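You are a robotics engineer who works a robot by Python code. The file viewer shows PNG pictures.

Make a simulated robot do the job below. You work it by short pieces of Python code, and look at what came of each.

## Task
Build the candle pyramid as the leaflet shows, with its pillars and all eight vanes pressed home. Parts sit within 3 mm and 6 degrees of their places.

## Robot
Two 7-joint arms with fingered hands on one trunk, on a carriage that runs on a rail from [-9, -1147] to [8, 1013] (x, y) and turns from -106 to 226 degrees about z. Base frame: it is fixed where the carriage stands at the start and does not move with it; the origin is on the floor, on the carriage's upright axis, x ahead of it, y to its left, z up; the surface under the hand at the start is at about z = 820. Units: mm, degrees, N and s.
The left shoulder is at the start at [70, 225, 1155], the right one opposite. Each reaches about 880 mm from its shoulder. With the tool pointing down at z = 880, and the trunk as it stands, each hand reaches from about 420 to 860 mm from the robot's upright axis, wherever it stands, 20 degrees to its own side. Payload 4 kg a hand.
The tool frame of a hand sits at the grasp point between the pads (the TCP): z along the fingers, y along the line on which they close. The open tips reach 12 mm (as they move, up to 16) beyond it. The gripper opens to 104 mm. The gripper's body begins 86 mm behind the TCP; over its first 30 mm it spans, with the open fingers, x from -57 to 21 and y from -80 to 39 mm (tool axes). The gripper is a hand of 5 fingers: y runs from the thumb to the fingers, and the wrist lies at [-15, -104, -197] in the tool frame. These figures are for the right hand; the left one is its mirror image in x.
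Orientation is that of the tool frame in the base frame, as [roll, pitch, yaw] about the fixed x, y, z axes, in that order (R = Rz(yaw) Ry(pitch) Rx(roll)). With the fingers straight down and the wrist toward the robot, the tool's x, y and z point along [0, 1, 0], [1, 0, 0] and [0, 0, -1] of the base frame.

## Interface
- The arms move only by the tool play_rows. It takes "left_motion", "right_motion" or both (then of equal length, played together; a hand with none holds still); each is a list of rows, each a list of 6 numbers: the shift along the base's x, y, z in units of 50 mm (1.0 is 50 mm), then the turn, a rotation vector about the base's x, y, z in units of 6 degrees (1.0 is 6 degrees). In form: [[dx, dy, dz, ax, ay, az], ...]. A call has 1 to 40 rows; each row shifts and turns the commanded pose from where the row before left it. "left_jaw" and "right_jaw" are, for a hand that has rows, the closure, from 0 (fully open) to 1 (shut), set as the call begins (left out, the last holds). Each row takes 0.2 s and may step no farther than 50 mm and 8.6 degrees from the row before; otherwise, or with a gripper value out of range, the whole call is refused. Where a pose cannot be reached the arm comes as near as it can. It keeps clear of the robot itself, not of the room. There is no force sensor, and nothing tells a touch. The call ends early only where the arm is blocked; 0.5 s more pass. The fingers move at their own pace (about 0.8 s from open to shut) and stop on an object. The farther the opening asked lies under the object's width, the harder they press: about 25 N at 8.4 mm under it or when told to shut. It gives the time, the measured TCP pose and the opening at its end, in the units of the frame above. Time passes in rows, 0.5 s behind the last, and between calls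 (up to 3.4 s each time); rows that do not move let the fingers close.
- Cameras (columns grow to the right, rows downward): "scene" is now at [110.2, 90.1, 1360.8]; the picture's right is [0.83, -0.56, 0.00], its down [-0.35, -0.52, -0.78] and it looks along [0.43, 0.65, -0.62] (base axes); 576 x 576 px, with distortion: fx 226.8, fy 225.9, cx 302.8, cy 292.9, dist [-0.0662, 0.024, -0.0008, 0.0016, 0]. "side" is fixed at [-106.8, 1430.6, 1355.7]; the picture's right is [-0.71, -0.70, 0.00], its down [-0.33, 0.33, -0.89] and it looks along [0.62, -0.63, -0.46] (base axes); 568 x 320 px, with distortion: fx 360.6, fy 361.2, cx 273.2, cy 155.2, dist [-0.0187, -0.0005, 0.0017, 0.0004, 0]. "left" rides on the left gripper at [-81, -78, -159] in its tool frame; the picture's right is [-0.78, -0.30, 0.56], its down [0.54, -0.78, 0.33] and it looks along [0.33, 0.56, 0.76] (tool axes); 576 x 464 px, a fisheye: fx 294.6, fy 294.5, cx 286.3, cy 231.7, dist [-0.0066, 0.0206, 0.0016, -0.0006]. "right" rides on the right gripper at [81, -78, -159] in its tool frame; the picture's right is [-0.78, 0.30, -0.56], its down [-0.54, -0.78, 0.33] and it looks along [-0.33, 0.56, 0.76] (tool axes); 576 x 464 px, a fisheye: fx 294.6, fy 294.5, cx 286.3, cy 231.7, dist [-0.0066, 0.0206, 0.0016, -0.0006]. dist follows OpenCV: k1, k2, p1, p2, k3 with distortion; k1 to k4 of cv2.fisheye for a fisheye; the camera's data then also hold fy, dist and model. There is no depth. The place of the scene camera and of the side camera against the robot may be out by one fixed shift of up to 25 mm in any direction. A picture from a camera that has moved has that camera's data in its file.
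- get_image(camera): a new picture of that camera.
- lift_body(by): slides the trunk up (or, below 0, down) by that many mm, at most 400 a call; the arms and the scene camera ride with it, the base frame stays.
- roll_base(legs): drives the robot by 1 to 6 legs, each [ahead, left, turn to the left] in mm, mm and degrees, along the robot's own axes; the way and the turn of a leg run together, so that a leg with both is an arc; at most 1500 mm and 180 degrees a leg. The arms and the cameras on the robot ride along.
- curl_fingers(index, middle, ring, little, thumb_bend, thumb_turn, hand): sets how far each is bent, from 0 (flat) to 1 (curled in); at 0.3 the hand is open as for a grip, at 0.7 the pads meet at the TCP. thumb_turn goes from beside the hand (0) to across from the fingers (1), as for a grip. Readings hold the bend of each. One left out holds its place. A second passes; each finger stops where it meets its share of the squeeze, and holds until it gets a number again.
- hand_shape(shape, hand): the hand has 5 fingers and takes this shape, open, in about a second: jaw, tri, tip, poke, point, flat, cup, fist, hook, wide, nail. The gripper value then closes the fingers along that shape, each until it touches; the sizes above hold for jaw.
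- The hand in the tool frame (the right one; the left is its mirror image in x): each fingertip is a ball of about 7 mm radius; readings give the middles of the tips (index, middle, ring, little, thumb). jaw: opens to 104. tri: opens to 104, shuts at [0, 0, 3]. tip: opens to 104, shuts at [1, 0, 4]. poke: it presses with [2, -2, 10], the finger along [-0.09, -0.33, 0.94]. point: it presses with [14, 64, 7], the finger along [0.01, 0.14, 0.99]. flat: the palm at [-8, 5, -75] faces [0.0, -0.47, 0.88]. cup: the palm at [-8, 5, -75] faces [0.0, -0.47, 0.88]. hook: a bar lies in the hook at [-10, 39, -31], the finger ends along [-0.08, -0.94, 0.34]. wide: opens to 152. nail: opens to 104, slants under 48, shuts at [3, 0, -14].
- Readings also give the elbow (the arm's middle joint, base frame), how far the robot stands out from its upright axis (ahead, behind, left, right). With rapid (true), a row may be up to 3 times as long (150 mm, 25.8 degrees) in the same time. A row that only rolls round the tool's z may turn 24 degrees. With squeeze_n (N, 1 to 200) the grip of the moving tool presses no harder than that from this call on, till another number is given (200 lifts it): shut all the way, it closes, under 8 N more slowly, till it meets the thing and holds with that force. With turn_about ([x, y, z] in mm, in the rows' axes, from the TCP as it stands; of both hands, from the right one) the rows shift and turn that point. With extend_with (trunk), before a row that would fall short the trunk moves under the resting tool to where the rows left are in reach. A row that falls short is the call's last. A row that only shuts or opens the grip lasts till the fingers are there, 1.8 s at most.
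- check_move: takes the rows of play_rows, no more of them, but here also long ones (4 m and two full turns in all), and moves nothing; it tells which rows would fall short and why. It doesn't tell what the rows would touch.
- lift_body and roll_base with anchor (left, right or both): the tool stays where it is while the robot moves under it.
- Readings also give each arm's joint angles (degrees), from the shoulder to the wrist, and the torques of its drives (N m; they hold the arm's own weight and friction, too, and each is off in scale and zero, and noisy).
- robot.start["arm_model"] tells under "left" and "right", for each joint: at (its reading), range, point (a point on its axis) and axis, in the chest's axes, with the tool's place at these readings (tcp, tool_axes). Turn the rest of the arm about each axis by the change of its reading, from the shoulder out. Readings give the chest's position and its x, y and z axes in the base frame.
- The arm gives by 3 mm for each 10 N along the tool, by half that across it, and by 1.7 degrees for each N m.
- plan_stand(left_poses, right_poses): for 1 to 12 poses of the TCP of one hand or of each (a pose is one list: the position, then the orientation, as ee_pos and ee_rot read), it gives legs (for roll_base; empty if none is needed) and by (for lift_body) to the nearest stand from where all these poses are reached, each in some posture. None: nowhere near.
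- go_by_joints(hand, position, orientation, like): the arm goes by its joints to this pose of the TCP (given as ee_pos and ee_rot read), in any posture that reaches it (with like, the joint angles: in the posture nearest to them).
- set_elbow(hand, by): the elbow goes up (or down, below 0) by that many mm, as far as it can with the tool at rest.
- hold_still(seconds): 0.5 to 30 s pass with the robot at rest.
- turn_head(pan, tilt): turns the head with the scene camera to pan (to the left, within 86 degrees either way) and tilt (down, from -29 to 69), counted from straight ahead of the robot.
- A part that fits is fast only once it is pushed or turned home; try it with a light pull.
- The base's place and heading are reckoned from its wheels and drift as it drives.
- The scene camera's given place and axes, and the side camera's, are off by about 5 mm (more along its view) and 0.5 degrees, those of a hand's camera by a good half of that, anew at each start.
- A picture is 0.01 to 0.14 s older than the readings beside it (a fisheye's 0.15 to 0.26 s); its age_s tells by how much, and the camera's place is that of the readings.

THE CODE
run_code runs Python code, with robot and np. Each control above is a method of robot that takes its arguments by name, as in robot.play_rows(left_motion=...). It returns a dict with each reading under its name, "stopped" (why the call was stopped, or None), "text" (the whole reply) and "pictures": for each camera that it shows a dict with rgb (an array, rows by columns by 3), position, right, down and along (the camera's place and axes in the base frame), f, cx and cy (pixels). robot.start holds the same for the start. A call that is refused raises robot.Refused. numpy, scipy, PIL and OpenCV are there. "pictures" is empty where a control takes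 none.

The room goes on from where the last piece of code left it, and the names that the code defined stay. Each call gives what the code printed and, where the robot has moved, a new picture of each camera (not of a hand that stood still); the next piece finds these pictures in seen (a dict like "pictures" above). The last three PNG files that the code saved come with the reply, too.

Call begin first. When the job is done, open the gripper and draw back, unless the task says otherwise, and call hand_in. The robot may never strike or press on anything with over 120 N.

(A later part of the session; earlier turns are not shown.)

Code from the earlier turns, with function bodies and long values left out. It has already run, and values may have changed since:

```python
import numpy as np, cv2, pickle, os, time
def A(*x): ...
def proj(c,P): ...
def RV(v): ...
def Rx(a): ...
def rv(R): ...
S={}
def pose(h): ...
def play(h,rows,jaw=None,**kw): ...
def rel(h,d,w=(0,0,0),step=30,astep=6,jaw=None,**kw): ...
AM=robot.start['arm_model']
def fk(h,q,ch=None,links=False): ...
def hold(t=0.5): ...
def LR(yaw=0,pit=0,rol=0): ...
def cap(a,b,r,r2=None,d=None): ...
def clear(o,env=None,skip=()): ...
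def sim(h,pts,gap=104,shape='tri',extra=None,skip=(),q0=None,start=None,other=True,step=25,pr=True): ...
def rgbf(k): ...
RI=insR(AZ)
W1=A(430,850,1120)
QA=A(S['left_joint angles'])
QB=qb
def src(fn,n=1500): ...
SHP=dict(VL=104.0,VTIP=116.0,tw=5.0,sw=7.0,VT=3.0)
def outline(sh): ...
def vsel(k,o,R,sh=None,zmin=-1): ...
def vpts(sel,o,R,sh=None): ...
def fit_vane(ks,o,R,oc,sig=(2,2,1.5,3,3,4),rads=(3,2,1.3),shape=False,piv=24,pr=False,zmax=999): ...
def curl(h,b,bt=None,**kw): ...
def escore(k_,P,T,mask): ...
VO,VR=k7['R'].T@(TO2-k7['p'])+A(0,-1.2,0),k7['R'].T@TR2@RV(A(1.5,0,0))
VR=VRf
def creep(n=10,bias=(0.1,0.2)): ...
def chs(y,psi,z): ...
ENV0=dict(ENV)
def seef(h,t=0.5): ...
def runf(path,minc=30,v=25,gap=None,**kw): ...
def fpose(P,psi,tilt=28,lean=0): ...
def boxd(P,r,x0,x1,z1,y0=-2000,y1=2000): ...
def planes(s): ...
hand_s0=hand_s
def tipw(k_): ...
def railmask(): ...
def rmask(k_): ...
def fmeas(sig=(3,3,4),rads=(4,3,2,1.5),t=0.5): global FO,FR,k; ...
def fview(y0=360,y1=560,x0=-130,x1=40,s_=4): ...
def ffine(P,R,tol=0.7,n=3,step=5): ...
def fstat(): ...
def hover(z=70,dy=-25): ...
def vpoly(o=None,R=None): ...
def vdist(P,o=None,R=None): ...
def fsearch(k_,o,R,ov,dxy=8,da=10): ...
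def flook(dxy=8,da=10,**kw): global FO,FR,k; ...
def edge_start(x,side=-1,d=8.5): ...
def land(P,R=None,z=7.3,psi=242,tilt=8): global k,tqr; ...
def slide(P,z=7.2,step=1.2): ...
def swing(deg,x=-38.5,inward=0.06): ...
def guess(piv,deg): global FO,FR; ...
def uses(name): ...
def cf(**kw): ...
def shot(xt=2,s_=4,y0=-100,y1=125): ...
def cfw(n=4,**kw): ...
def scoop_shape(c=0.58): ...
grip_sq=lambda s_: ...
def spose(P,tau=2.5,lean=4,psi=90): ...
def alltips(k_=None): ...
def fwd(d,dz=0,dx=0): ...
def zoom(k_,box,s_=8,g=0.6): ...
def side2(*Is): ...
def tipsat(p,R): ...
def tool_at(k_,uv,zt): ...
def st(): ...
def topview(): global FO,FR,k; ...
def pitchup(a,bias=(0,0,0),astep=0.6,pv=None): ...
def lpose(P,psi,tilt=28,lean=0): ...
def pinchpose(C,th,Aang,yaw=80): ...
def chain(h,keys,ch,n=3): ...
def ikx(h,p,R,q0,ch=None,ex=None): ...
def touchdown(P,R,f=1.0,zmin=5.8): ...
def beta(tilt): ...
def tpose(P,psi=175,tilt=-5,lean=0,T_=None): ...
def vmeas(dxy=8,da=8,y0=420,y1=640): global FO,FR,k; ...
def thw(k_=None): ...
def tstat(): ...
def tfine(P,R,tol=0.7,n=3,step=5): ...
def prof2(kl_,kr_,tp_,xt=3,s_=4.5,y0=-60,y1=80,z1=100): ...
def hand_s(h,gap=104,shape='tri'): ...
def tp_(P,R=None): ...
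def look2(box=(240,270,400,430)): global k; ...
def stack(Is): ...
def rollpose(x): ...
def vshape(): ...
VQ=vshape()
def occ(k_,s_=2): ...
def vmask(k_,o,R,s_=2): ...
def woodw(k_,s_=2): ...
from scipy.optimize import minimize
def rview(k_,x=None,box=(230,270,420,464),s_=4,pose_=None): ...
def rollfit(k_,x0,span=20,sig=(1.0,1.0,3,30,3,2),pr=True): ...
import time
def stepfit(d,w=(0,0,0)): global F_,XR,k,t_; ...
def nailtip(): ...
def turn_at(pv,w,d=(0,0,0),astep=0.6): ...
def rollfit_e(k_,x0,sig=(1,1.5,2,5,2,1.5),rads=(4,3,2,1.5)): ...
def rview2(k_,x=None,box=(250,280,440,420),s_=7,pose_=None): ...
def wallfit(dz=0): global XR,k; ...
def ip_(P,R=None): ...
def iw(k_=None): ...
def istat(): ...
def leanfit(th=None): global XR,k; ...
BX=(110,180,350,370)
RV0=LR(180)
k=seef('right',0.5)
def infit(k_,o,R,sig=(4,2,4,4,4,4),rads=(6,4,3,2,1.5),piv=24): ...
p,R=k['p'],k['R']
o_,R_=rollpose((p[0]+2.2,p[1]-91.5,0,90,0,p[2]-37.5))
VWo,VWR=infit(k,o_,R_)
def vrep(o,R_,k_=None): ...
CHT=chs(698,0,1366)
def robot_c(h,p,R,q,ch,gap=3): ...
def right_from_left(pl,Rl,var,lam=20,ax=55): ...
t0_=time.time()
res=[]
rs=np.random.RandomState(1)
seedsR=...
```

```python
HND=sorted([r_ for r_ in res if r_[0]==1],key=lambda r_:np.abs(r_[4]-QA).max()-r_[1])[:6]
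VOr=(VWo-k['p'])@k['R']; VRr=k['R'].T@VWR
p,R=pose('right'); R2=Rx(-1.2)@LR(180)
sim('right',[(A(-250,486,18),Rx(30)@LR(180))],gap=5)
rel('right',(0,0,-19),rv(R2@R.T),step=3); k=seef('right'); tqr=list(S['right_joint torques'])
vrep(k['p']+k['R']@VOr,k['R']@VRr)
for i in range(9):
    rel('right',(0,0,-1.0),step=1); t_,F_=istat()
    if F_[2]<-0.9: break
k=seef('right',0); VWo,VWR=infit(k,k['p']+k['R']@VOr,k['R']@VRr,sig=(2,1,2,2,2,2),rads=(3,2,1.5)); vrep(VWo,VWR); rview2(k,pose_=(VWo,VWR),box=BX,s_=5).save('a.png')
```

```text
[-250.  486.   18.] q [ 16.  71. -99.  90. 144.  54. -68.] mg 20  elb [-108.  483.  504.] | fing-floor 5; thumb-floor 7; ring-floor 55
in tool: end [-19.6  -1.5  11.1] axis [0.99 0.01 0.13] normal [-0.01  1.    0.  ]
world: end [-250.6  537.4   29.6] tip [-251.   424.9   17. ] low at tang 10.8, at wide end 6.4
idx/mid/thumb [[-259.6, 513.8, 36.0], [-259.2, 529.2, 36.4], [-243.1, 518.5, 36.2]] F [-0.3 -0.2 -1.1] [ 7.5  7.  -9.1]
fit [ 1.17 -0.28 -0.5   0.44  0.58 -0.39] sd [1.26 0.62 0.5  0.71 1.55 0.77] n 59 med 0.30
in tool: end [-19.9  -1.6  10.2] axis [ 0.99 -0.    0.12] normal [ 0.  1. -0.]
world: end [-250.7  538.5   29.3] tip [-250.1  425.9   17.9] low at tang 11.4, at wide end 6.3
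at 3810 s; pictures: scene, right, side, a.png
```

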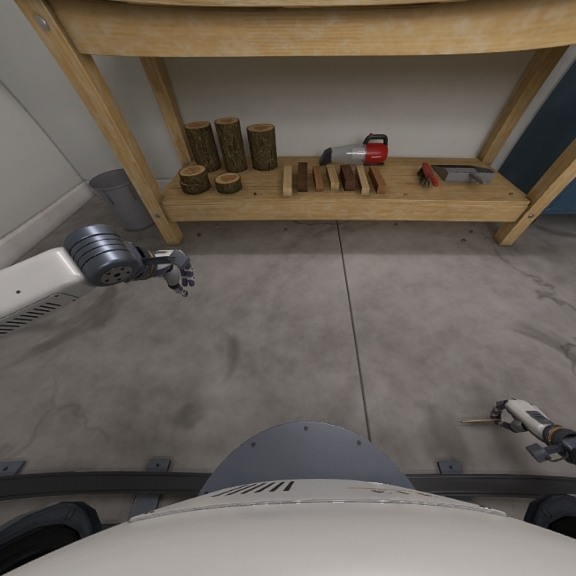

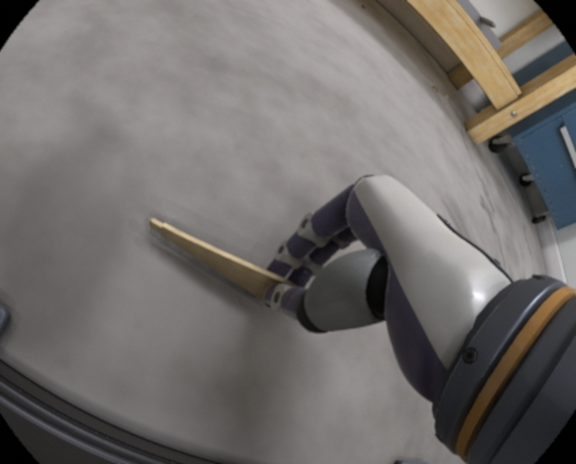

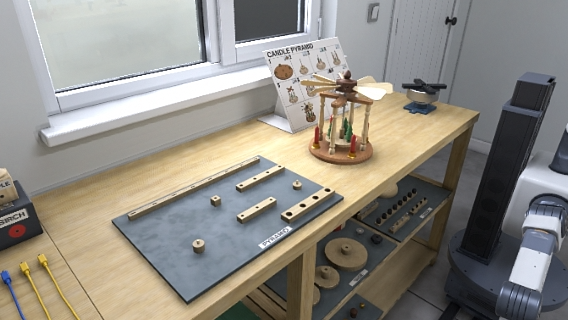

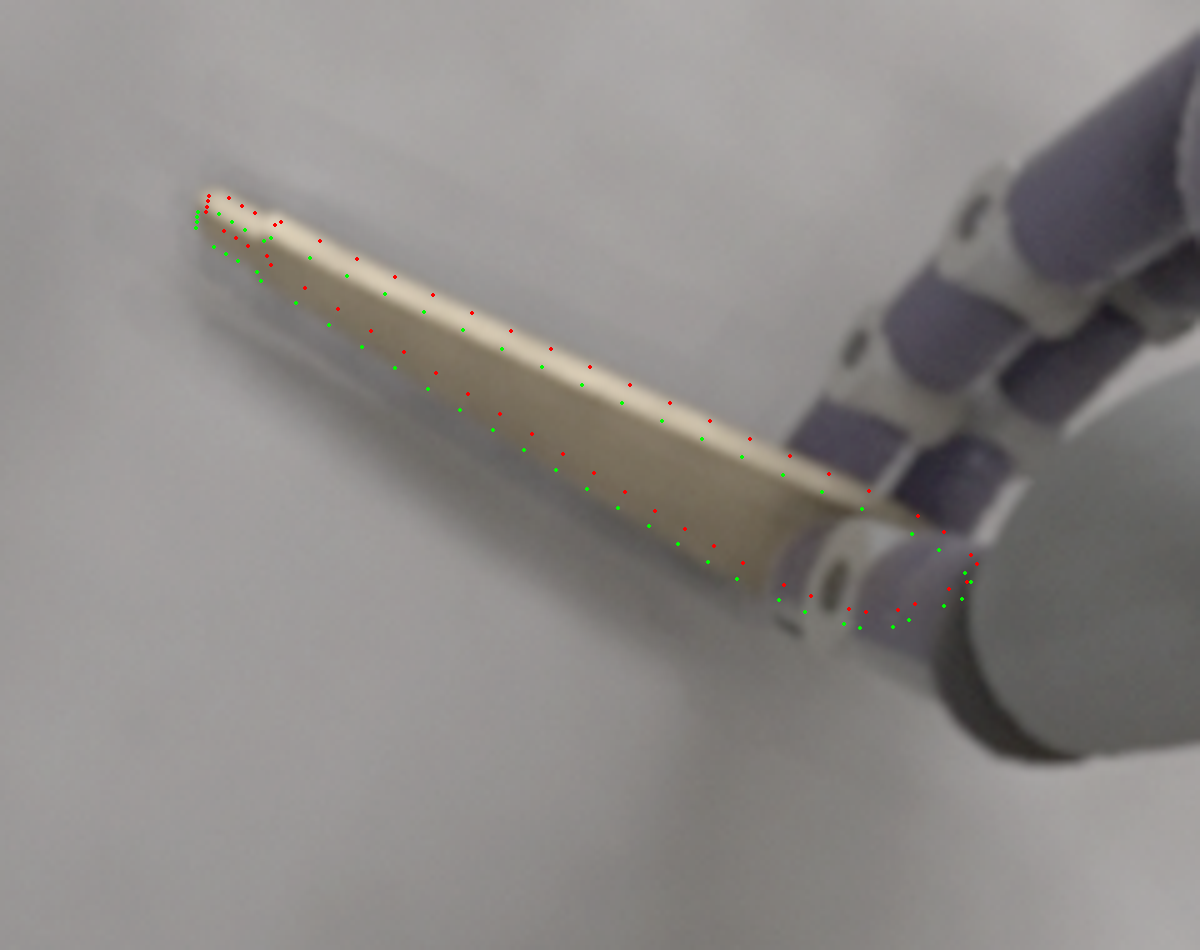

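```python
rel('right',(0,0,-3),(2.7,0,0),step=1,astep=1); k=seef('right'); vrep(k['p']+k['R']@VOr,k['R']@VRr)
rel('right',(0,0,-1),step=1); k=seef('right'); tqr=list(S['right_joint torques'])
for i in range(6):
    rel('right',(0,0,-1.0),step=1); t_,F_=istat(); k=seef('right',0); lo_=(VQ@(k['R']@VRr).T+k['p']+k['R']@VOr)[:,2].min(); print('  lowest %.1f'%lo_)
    if F_[2]<-1.2 or lo_<-1.5: break
VWo,VWR=infit(k,k['p']+k['R']@VOr,k['R']@VRr,sig=(2,1,2,2,2,2),rads=(3,2,1.5)); vrep(VWo,VWR); rview2(k,pose_=(VWo,VWR),box=BX,s_=5).save('a.png')
```

```text
in tool: end [-19.6  -1.5  11.1] axis [0.99 0.01 0.13] normal [-0.01  1.    0.  ]
world: end [-248.   538.9   25.9] tip [-248.4  427.1    8. ] low at tang 2.8, at wide end 1.8
idx/mid/thumb [[-255.7, 512.2, 32.6], [-257.1, 529.4, 32.6], [-241.0, 518.8, 32.0]] F [-0.3  0.4 -3.1] [ 5.6  7.  -9.1]
  lowest 0.9
fit [ 1.61 -0.14 -0.03  0.43  0.69 -0.64] sd [1.28 0.63 0.5  0.71 1.54 0.8 ] n 61 med 0.28
in tool: end [-19.4  -1.4   9.8] axis [ 0.99 -0.    0.12] normal [ 0.    1.   -0.01]
world: end [-248.8  538.5   26.3] tip [-248.2  426.5    9.7] low at tang 4.3, at wide end 2.4
at 3814 s; pictures: scene, right, side, a.png
```

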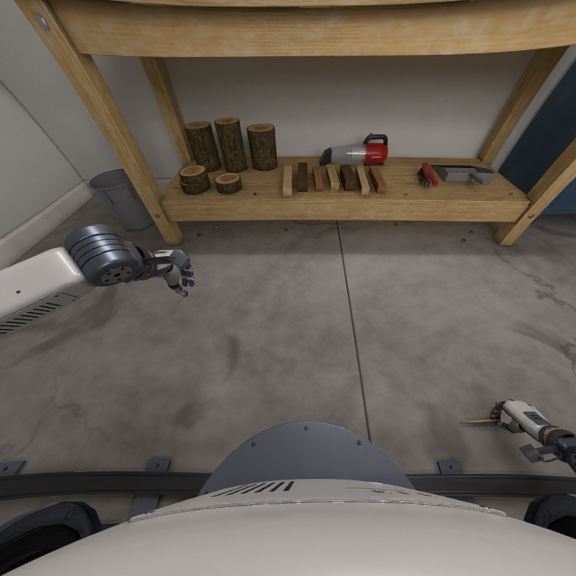

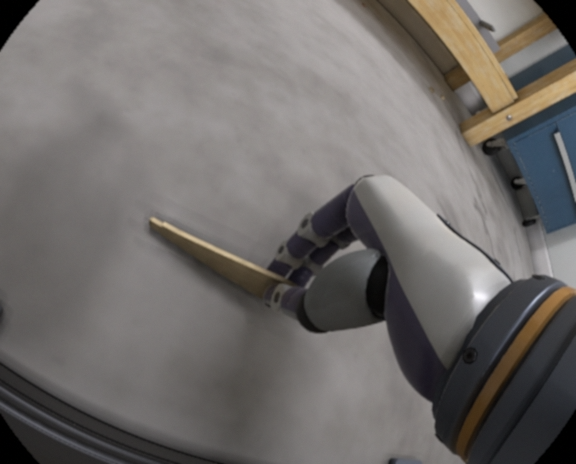

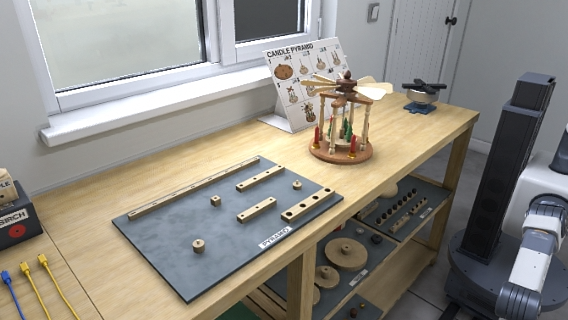

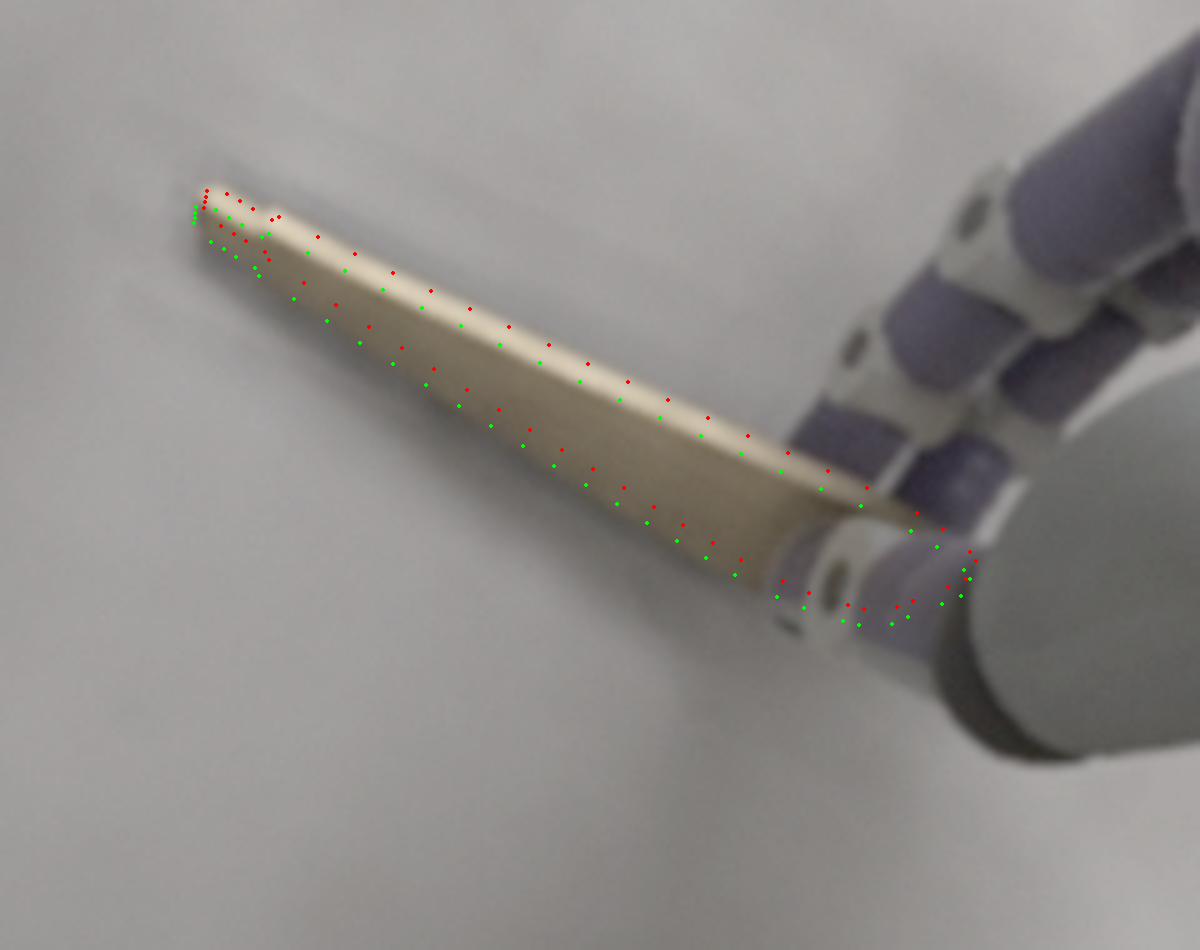

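```python
rel('right',(0,0,0.4),step=1)
play('right',[[0]*6],None,squeeze_n=6); curl('right',0.675); hold(0.5); t_,F_=istat(); k1_=seef('right',0)
T_=A(S['right_fingertips']); print(T_)
p,R=pose('right'); xv=(p+R@A(0,-0.8,3.5))[0]
def pp_(y,z,lean): R=Rx(lean)@LR(180); return A(xv,y,z)-R@A(0,-0.8,3.5),R
if T_[0,1]-T_[4,1]>18.5:
    runf([pp_(517,20,2),pp_(500,18,15)],minc=2,v=2.5,av=1.5,acc=1,gap=6,pr=False); istat()
k=seef('right',0); side2(zoom(k1_,BX,4),zoom(k,BX,4)).save('a.png')
```

```text
idx/mid/thumb [[-261.5, 512.8, 30.9], [-261.6, 529.9, 31.8], [-239.2, 519.7, 31.8]] F [-0.1  0.  -0.6] [ 10.7  10.7 -11.6]
[[  6.   10.7   4.5]
 [-11.1  10.7   4. ]
 [-25.5  -9.5 -63.9]
 [-36.  -10.1 -67.2]
 [ -0.8 -11.6   3.7]]
idx/mid/thumb [[-263.0, 494.2, 15.1], [-261.8, 511.0, 19.9], [-239.6, 500.9, 17.4]] F [-0.2 -1.9  0.4] [ 11.8  10.7 -11.6]
at 3820 s; pictures: scene, right, side, a.png
```

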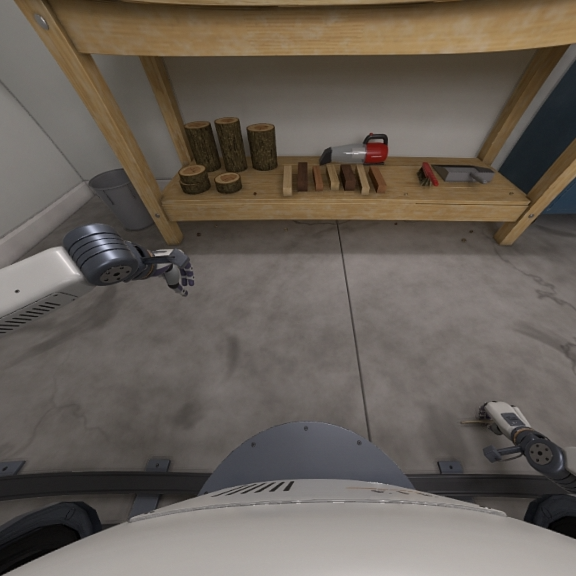

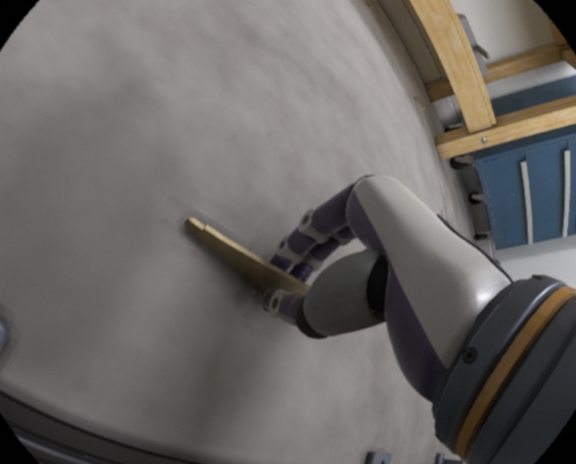

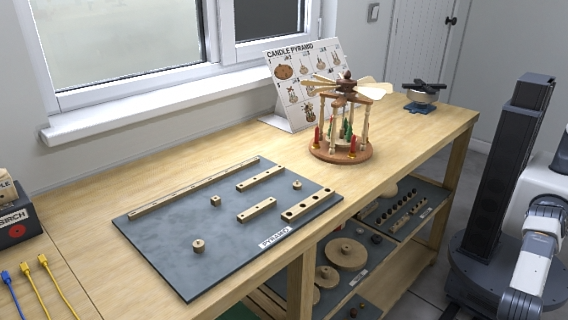

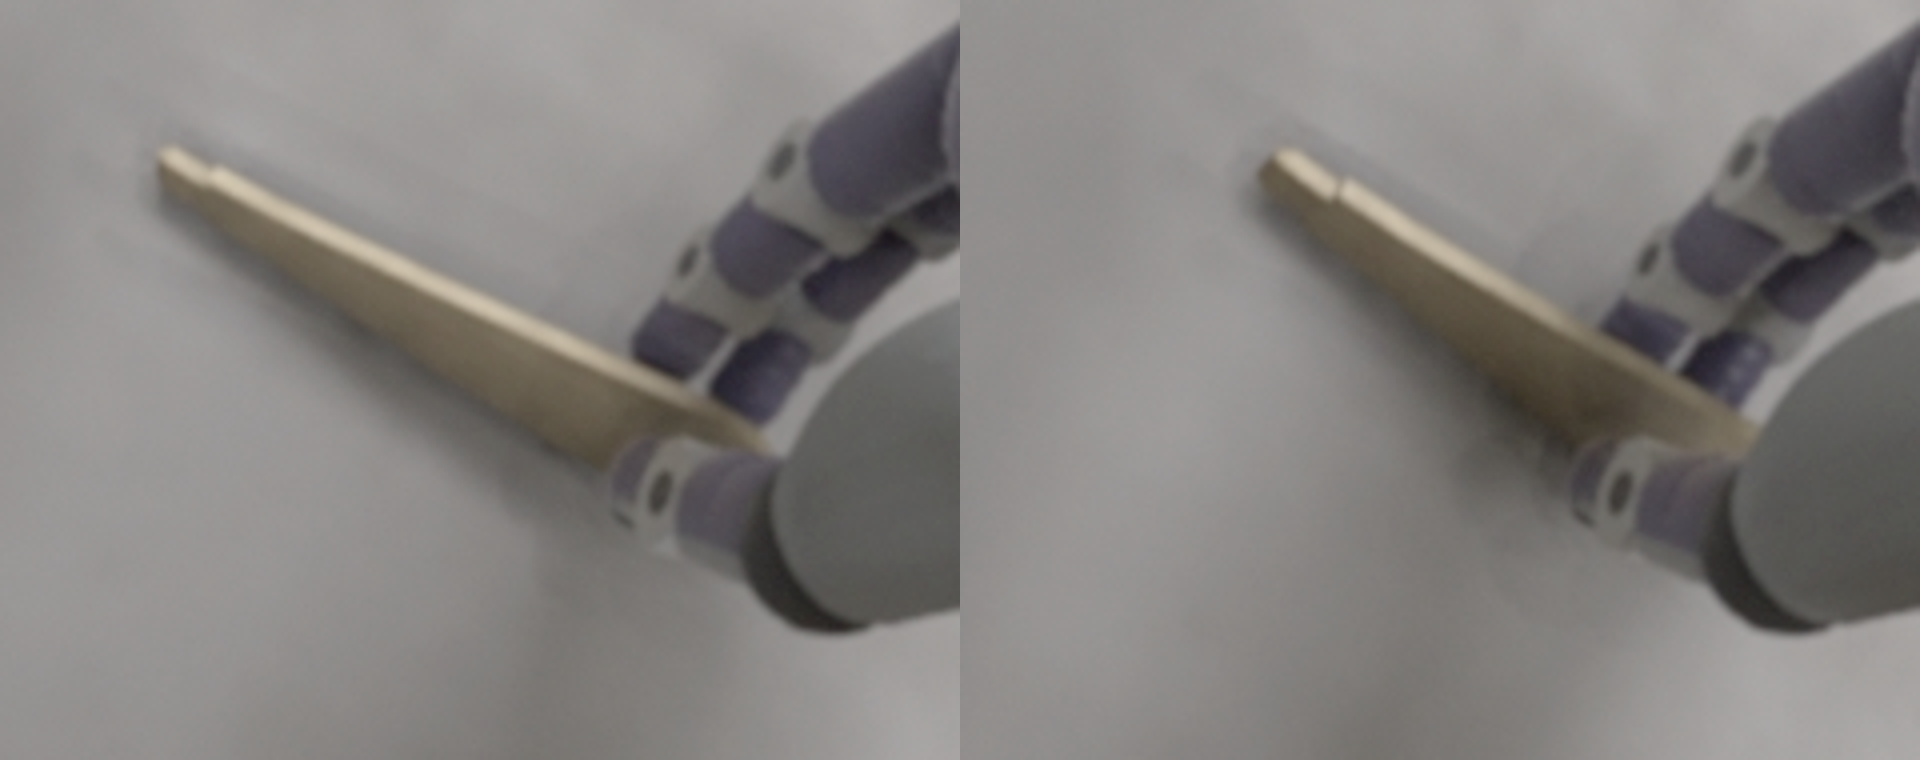

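```python
runf([pp_(485,16,30)],minc=2,v=2.5,av=1.5,acc=1,gap=6,pr=False); istat()
k=seef('right',0)
def standfit(k_,x0):
    sel0=None; P,T,N=outline(SHP); c=[]
    for dx in np.arange(-3,3.1,1):
        for dy in np.arange(-4,4.1,1):
            for a in (-8,-4,0,4,8):
                x=A(x0)+A(dx,dy,0,a,0,0); o,R=rollpose(x); sel=vsel(k_,o,R); Pp,Tt=vpts(sel,o,R); U=proj(k_,Pp); m=oc_[np.clip(U[:,1].astype(int),0,463),np.clip(U[:,0].astype(int),0,575)]
                c.append((-escore(k_,Pp,Tt,m),list(x)))
    return rollfit_e(k_,min(c)[1],sig=(1.5,1.5,2,3,0.3,0.5),rads=(2.5,1.5))
def handocc(k_):
    M=np.ones((464,576),np.uint8)
    for c_ in rmask(k_):
        u=proj(k_,c_[None,:3])[0]; r_=(c_[3]+0.5)/np.linalg.norm(c_[:3]-k_['position'])*k_['f']*1.05; cv2.circle(M,(int(u[0]),int(u[1])),int(r_),0,-1)
    return M
oc_=handocc(k); XS=standfit(k,(-248.3,426.5,0,90,0,0.5)); VWo,VWR=rollpose(XS); vrep(VWo,VWR)
print('tips on the vane (width, thickness, axial)',np.round((A(S['right_fingertips'])[[0,1,4]]@k['R'].T+k['p']-VWo)@VWR,1).tolist())
rview2(k,XS,box=(150,180,390,370),s_=5).save('a.png')
```

```text
idx/mid/thumb [[-263.2, 481.4, 12.4], [-262.8, 496.3, 20.6], [-240.5, 487.3, 15.7]] F [ 0.5 -4.   3.2] [ 11.1  10.7 -11.6]
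fit [ 0.21  0.48  0.62 -0.17 -0.    0.08] sd [0.42 0.49 0.6  1.28 0.3  0.47] n 39 med 0.20
edge fit [-250.1  428.     0.6   89.8   -0.     0.6]
in tool: end [-49.9  -2.   21.5] axis [ 0.94  0.01 -0.35] normal [-0.01  1.    0.  ]
world: end [-250.2  538.7   24.8] tip [-251.4  427.1    5.6] low at tang 0.5, at wide end 0.5
tips on the vane (width, thickness, axial) [[-2.5, 12.4, 58.7], [3.0, 12.2, 42.6], [-0.3, -10.2, 52.1]]
at 3823 s; pictures: scene, right, side, a.png
```

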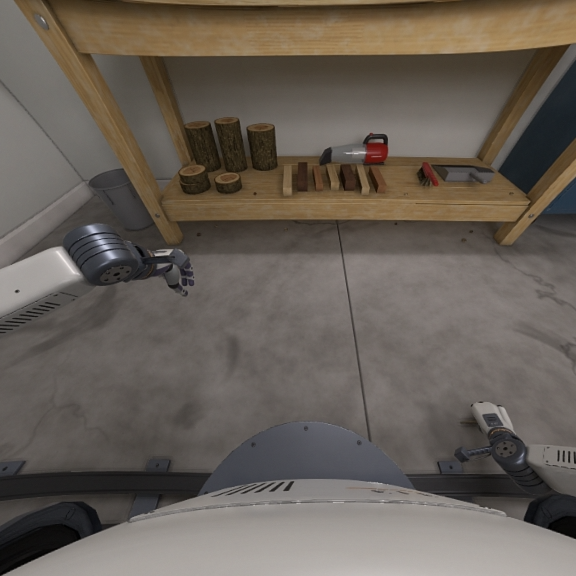

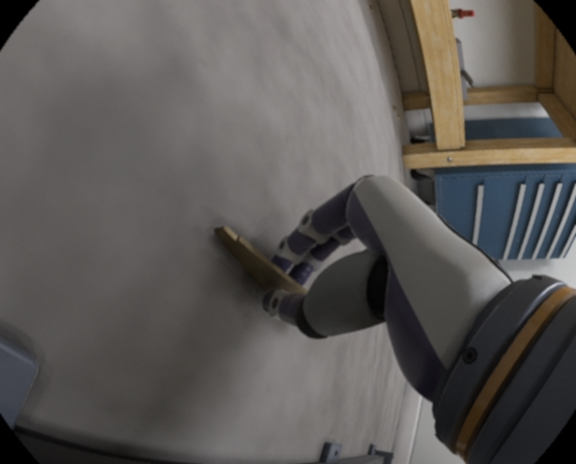

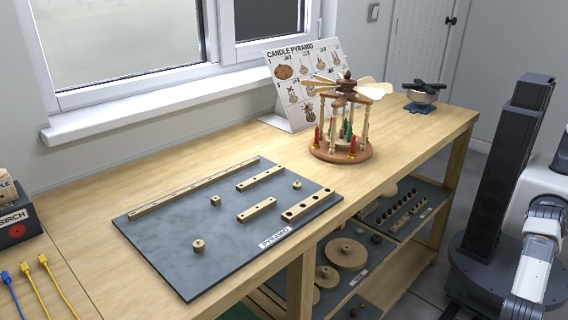

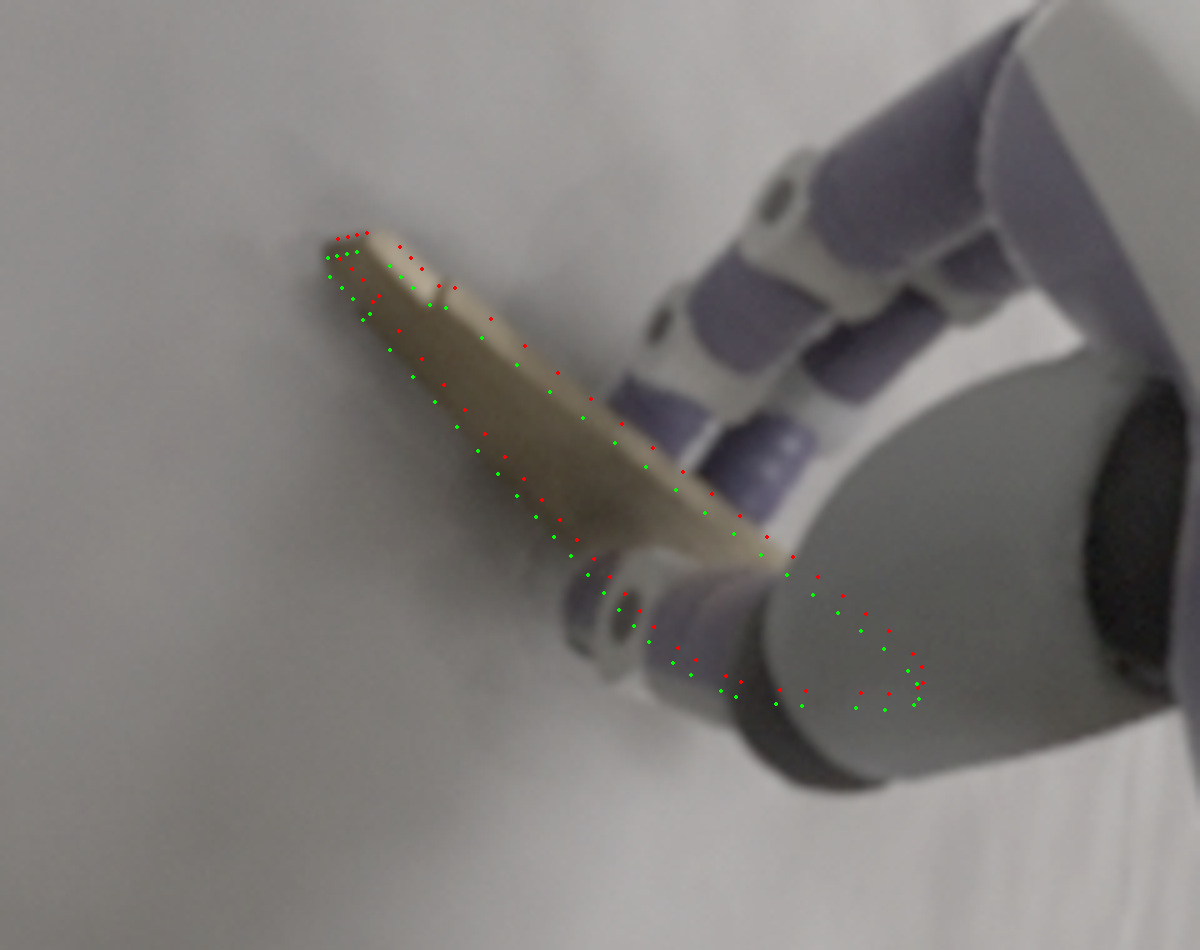

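```python
rel('right',(1,-4,-0.3),step=1.5); istat()
play('right',[[0]*6],None,squeeze_n=3); curl('right',0.69); curl('right',0.715); hold(0.5); istat(); k1_=seef('right',0)
VOr=(VWo-k1_['p'])@k1_['R']; VRr=k1_['R'].T@VWR
rel('right',(0,0,30),step=3); k=seef('right',0.5)
def rcheck(pr=True,sig=(2,1,2,2,3,3)):
    global k,VOr,VRr
    k=seef('right',0.5); o,R_=fit_vane([k],k['p']+k['R']@VOr,k['R']@VRr,rmask(k),sig=sig,rads=(3,2,1.5),piv=56,pr=pr)
    tp=(A(S['right_fingertips'])[[0,1,4]]@k['R'].T+k['p']-o)@R_
    print('end',np.round((o-k['p'])@k['R'],1),'axis',np.round(R_[:,2]@k['R'],2),'tips on vane',np.round(tp,1).tolist()); return o,R_
o,R_=rcheck(); VOr=(o-k['p'])@k['R']; VRr=k['R'].T@R_; I1=rview2(k,pose_=(o,R_),box=(170,200,350,350),s_=5); KREF=k
hold(3); o,R_=rcheck(); side2(I1,rview2(k,pose_=(o,R_),box=(170,200,350,350),s_=5)).save('a.png'); print(S['right_fingertips'])
```

```text
idx/mid/thumb [[-261.8, 476.9, 11.3], [-260.8, 491.7, 19.5], [-238.5, 482.6, 14.6]] F [ 0.4 -3.9  3.1] [ 11.7  10.7 -11.6]
idx/mid/thumb [[-257.1, 476.6, 10.6], [-255.2, 491.7, 21.0], [-242.1, 481.9, 14.2]] F [ 0.1 -3.8  2.2] [ 7.   5.1 -8. ]
fit [-0.75 -0.12  0.28 -0.44 -0.01 -1.48] sd [1.24 0.77 1.24 1.24 1.81 1.31] n 20 med 0.42
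end [-53.9  -0.5  23.5] axis [ 0.94  0.02 -0.35] tips on vane [[-2.9, 6.2, 63.4], [4.9, 4.9, 46.8], [0.4, -8.1, 56.7]]
fit [-0.31  0.03  0.12 -0.35 -0.06 -0.79] sd [1.27 0.76 1.23 1.23 1.85 1.31] n 23 med 0.41
end [-53.6  -0.8  23.7] axis [ 0.94  0.02 -0.34] tips on vane [[-2.7, 6.1, 63.4], [5.1, 5.0, 46.7], [0.8, -8.2, 56.5]]
[[6.5, 7.0, 4.2], [-11.8, 5.1, 2.7], [-25.5, -9.5, -63.9], [-36.0, -10.1, -67.2], [-0.6, -7.6, 3.7]]
at 3836 s; pictures: scene, right, side, a.png
```

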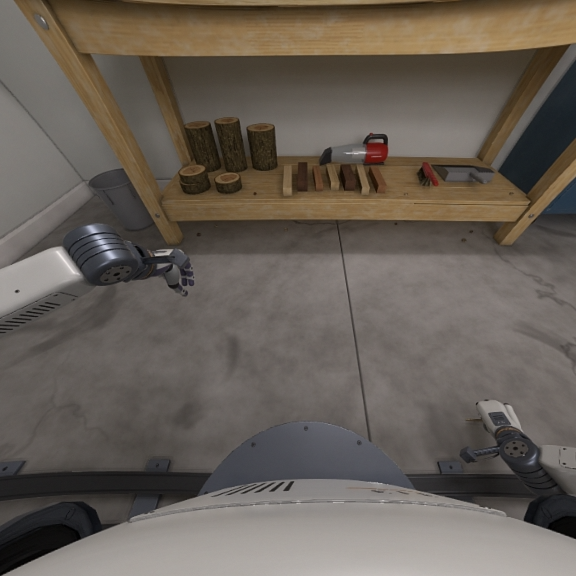

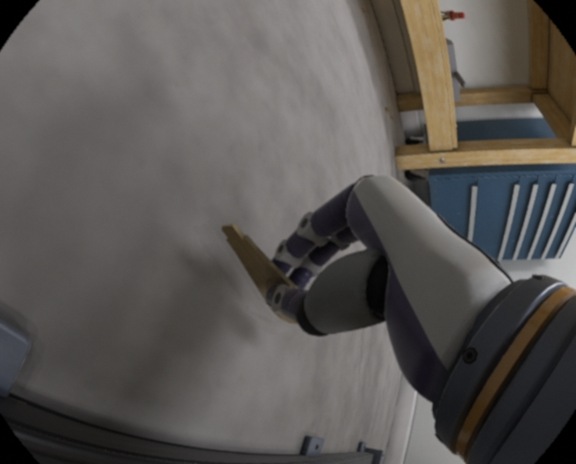

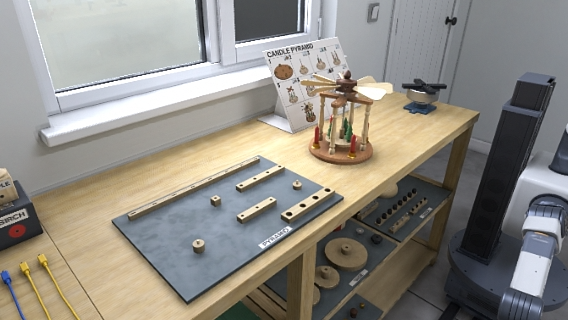

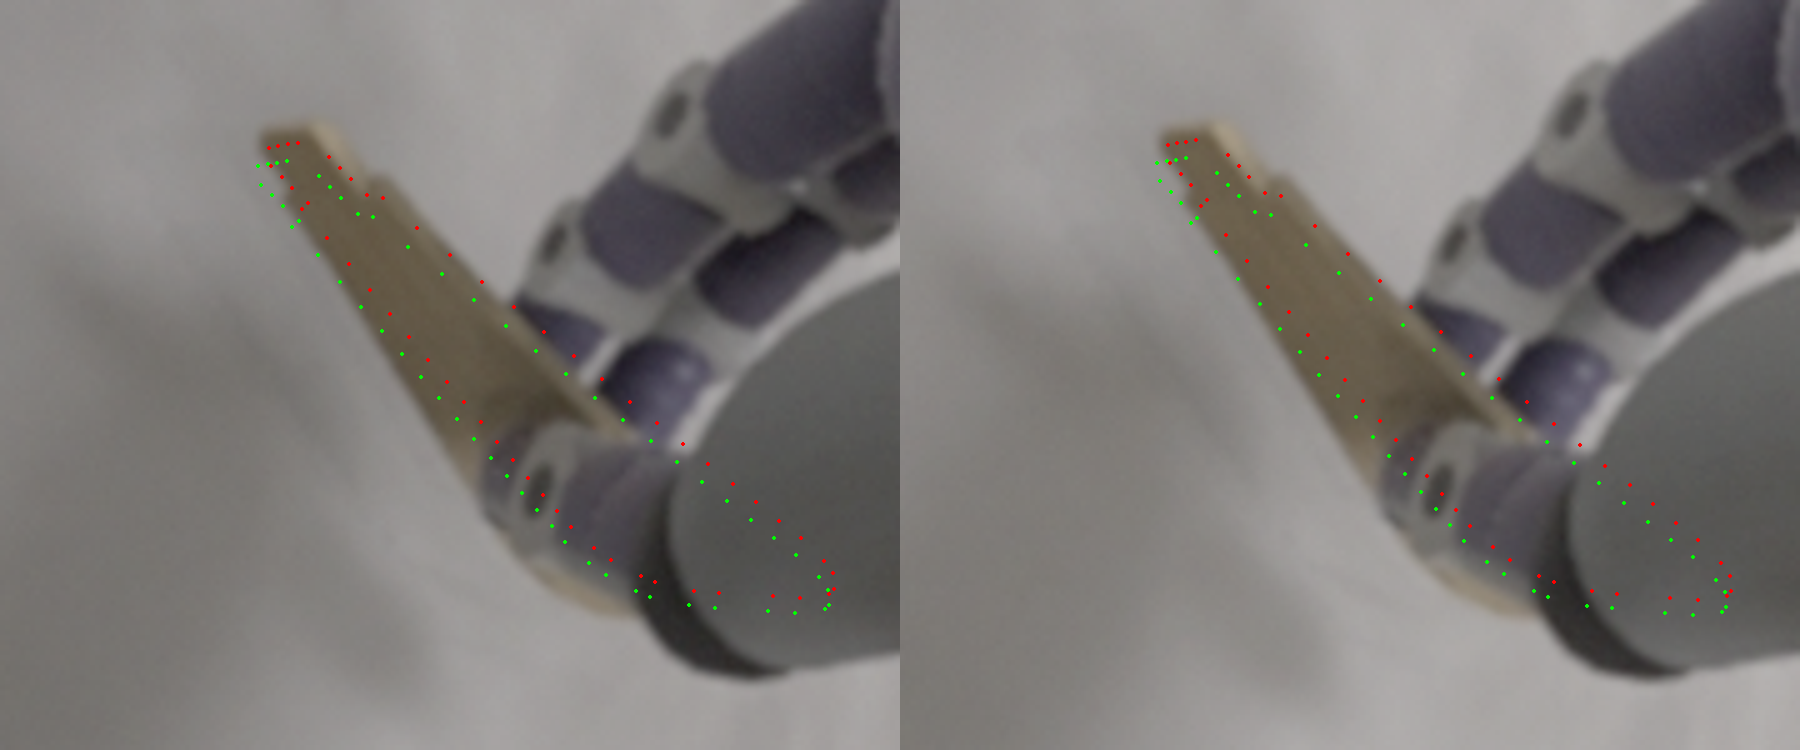

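```python
def rsearch(k_,o,R,n=1500,sg=(2,1.5,2,7,6,7),piv=56,oc=None,seed=0):
    oc_=handocc(k_) if oc is None else oc; rs=np.random.RandomState(seed); c0=o+R[:,2]*piv; sg=A(sg)
    def ps(x): Q=R@RV(x[3:]); return c0+R@x[:3]-Q[:,2]*piv,Q
    sel=vsel(k_,o,R); P,T,N=outline(SHP); im=rgbf(k_)
    def sc(x):
        o1,R1=ps(x); Pp,Tt=vpts(sel,o1,R1); U=proj(k_,Pp); m=oc_[np.clip(U[:,1].astype(int),0,463),np.clip(U[:,0].astype(int),0,575)]
        return -(W*vmask(k_,o1,R1)).sum()/12+((x/sg)**2).sum()*0.7
    W=woodw(k_)*cv2.resize(oc_,None,fx=2,fy=2,interpolation=cv2.INTER_NEAREST)
    X=rs.randn(n//5,6)*sg; best=sorted((sc(x),list(x)) for x in X)[:3]; out=[]
    for _,x in best:
        r_=minimize(sc,A(x),method='Nelder-Mead',options=dict(initial_simplex=np.vstack([x,A(x)+np.diag(sg*0.5)]),maxfev=300,xatol=0.1,fatol=0.05)); out.append((r_.fun,list(r_.x)))
    print([(round(f_),np.round(x,1).tolist()) for f_,x in sorted(out)]); return ps(A(min(out)[1]))
o,R_=rsearch(k,o,R_); VOr=(o-k['p'])@k['R']; VRr=k['R'].T@R_
o,R_=rcheck(); VOr=(o-k['p'])@k['R']; VRr=k['R'].T@R_; print(np.round(VRr,2)); rview2(k,pose_=(o,R_),box=(170,200,350,350),s_=7).save('a.png')
```

```text
[(-443, [-3.0, -1.6, 3.1, -2.7, 6.4, 0.8]), (-441, [-0.5, -3.4, 3.0, -4.5, 4.0, 1.5]), (-441, [-1.2, -2.5, 4.2, -2.5, 6.5, 0.8])]
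fit [-0.02  0.15  0.49  0.02 -0.26  0.81] sd [1.05 0.78 1.2  1.18 1.53 0.79] n 43 med 0.16
end [-46.7  -4.4  30.8] axis [ 0.89  0.07 -0.44] tips on vane [[0.0, 7.3, 60.1], [9.5, 6.7, 44.3], [3.9, -6.8, 53.0]]
[[-0.44 -0.07  0.89]
 [-0.02  1.    0.07]
 [-0.9   0.02 -0.44]]
at 3836 s; pictures: scene, side, a.png
```

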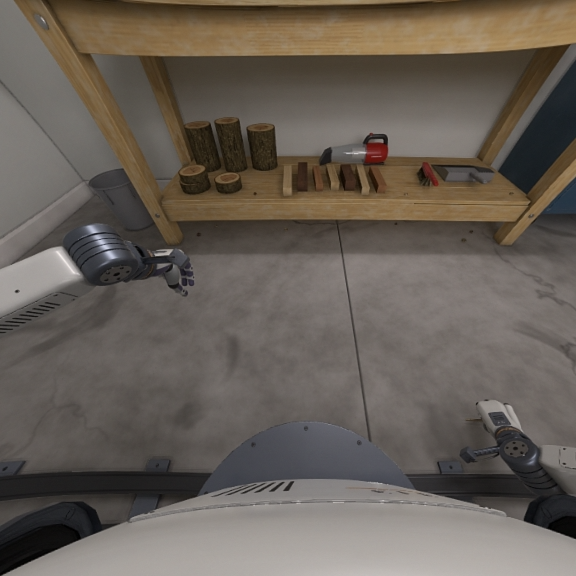

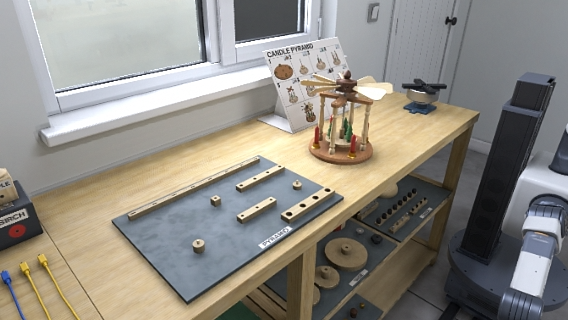

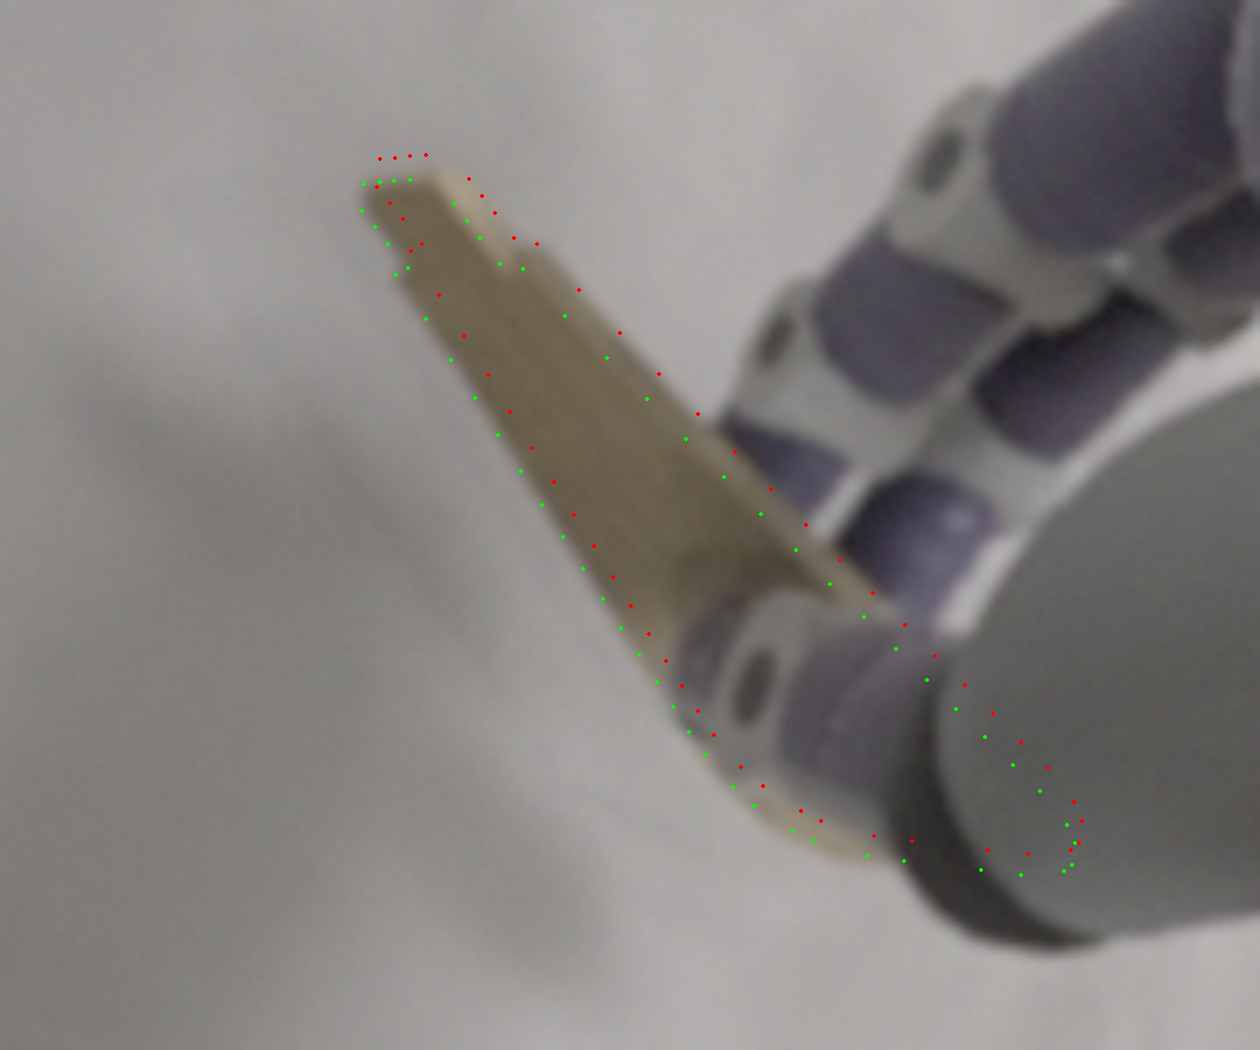

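```python
k0_=k
def tipimg(k_): return zoom(k_,(200,205,340,335),4)
hold(20); o,R_=rcheck(False); print(S['right_finger_gap'],S['right_fingertips']); k1_=k
for d_ in ((0,0,40),(-40,0,0),(40,0,0),(0,30,0),(0,-30,0),(0,0,-30)): rel('right',d_,step=20)
o,R_=rcheck(False); print(S['right_finger_gap'],S['right_fingertips'])
side2(tipimg(k0_),tipimg(k1_),tipimg(k)).save('a.png')
```

```text
end [-46.5  -4.3  31.1] axis [ 0.89  0.07 -0.45] tips on vane [[0.1, 7.3, 60.1], [9.6, 6.7, 44.3], [4.0, -6.8, 53.0]]
1.5 [[6.5, 7.0, 4.2], [-11.8, 5.1, 2.7], [-25.5, -9.5, -63.9], [-36.0, -10.1, -67.2], [-0.6, -7.6, 3.7]]
end [-46.5  -4.5  31.1] axis [ 0.89  0.07 -0.45] tips on vane [[0.2, 7.3, 60.1], [9.7, 6.7, 44.3], [4.0, -6.8, 53.0]]
1.5 [[6.5, 7.0, 4.2], [-11.8, 5.1, 2.7], [-25.5, -9.5, -63.9], [-36.0, -10.1, -67.2], [-0.6, -7.6, 3.7]]
at 3862 s; pictures: scene, right, side, a.png
```

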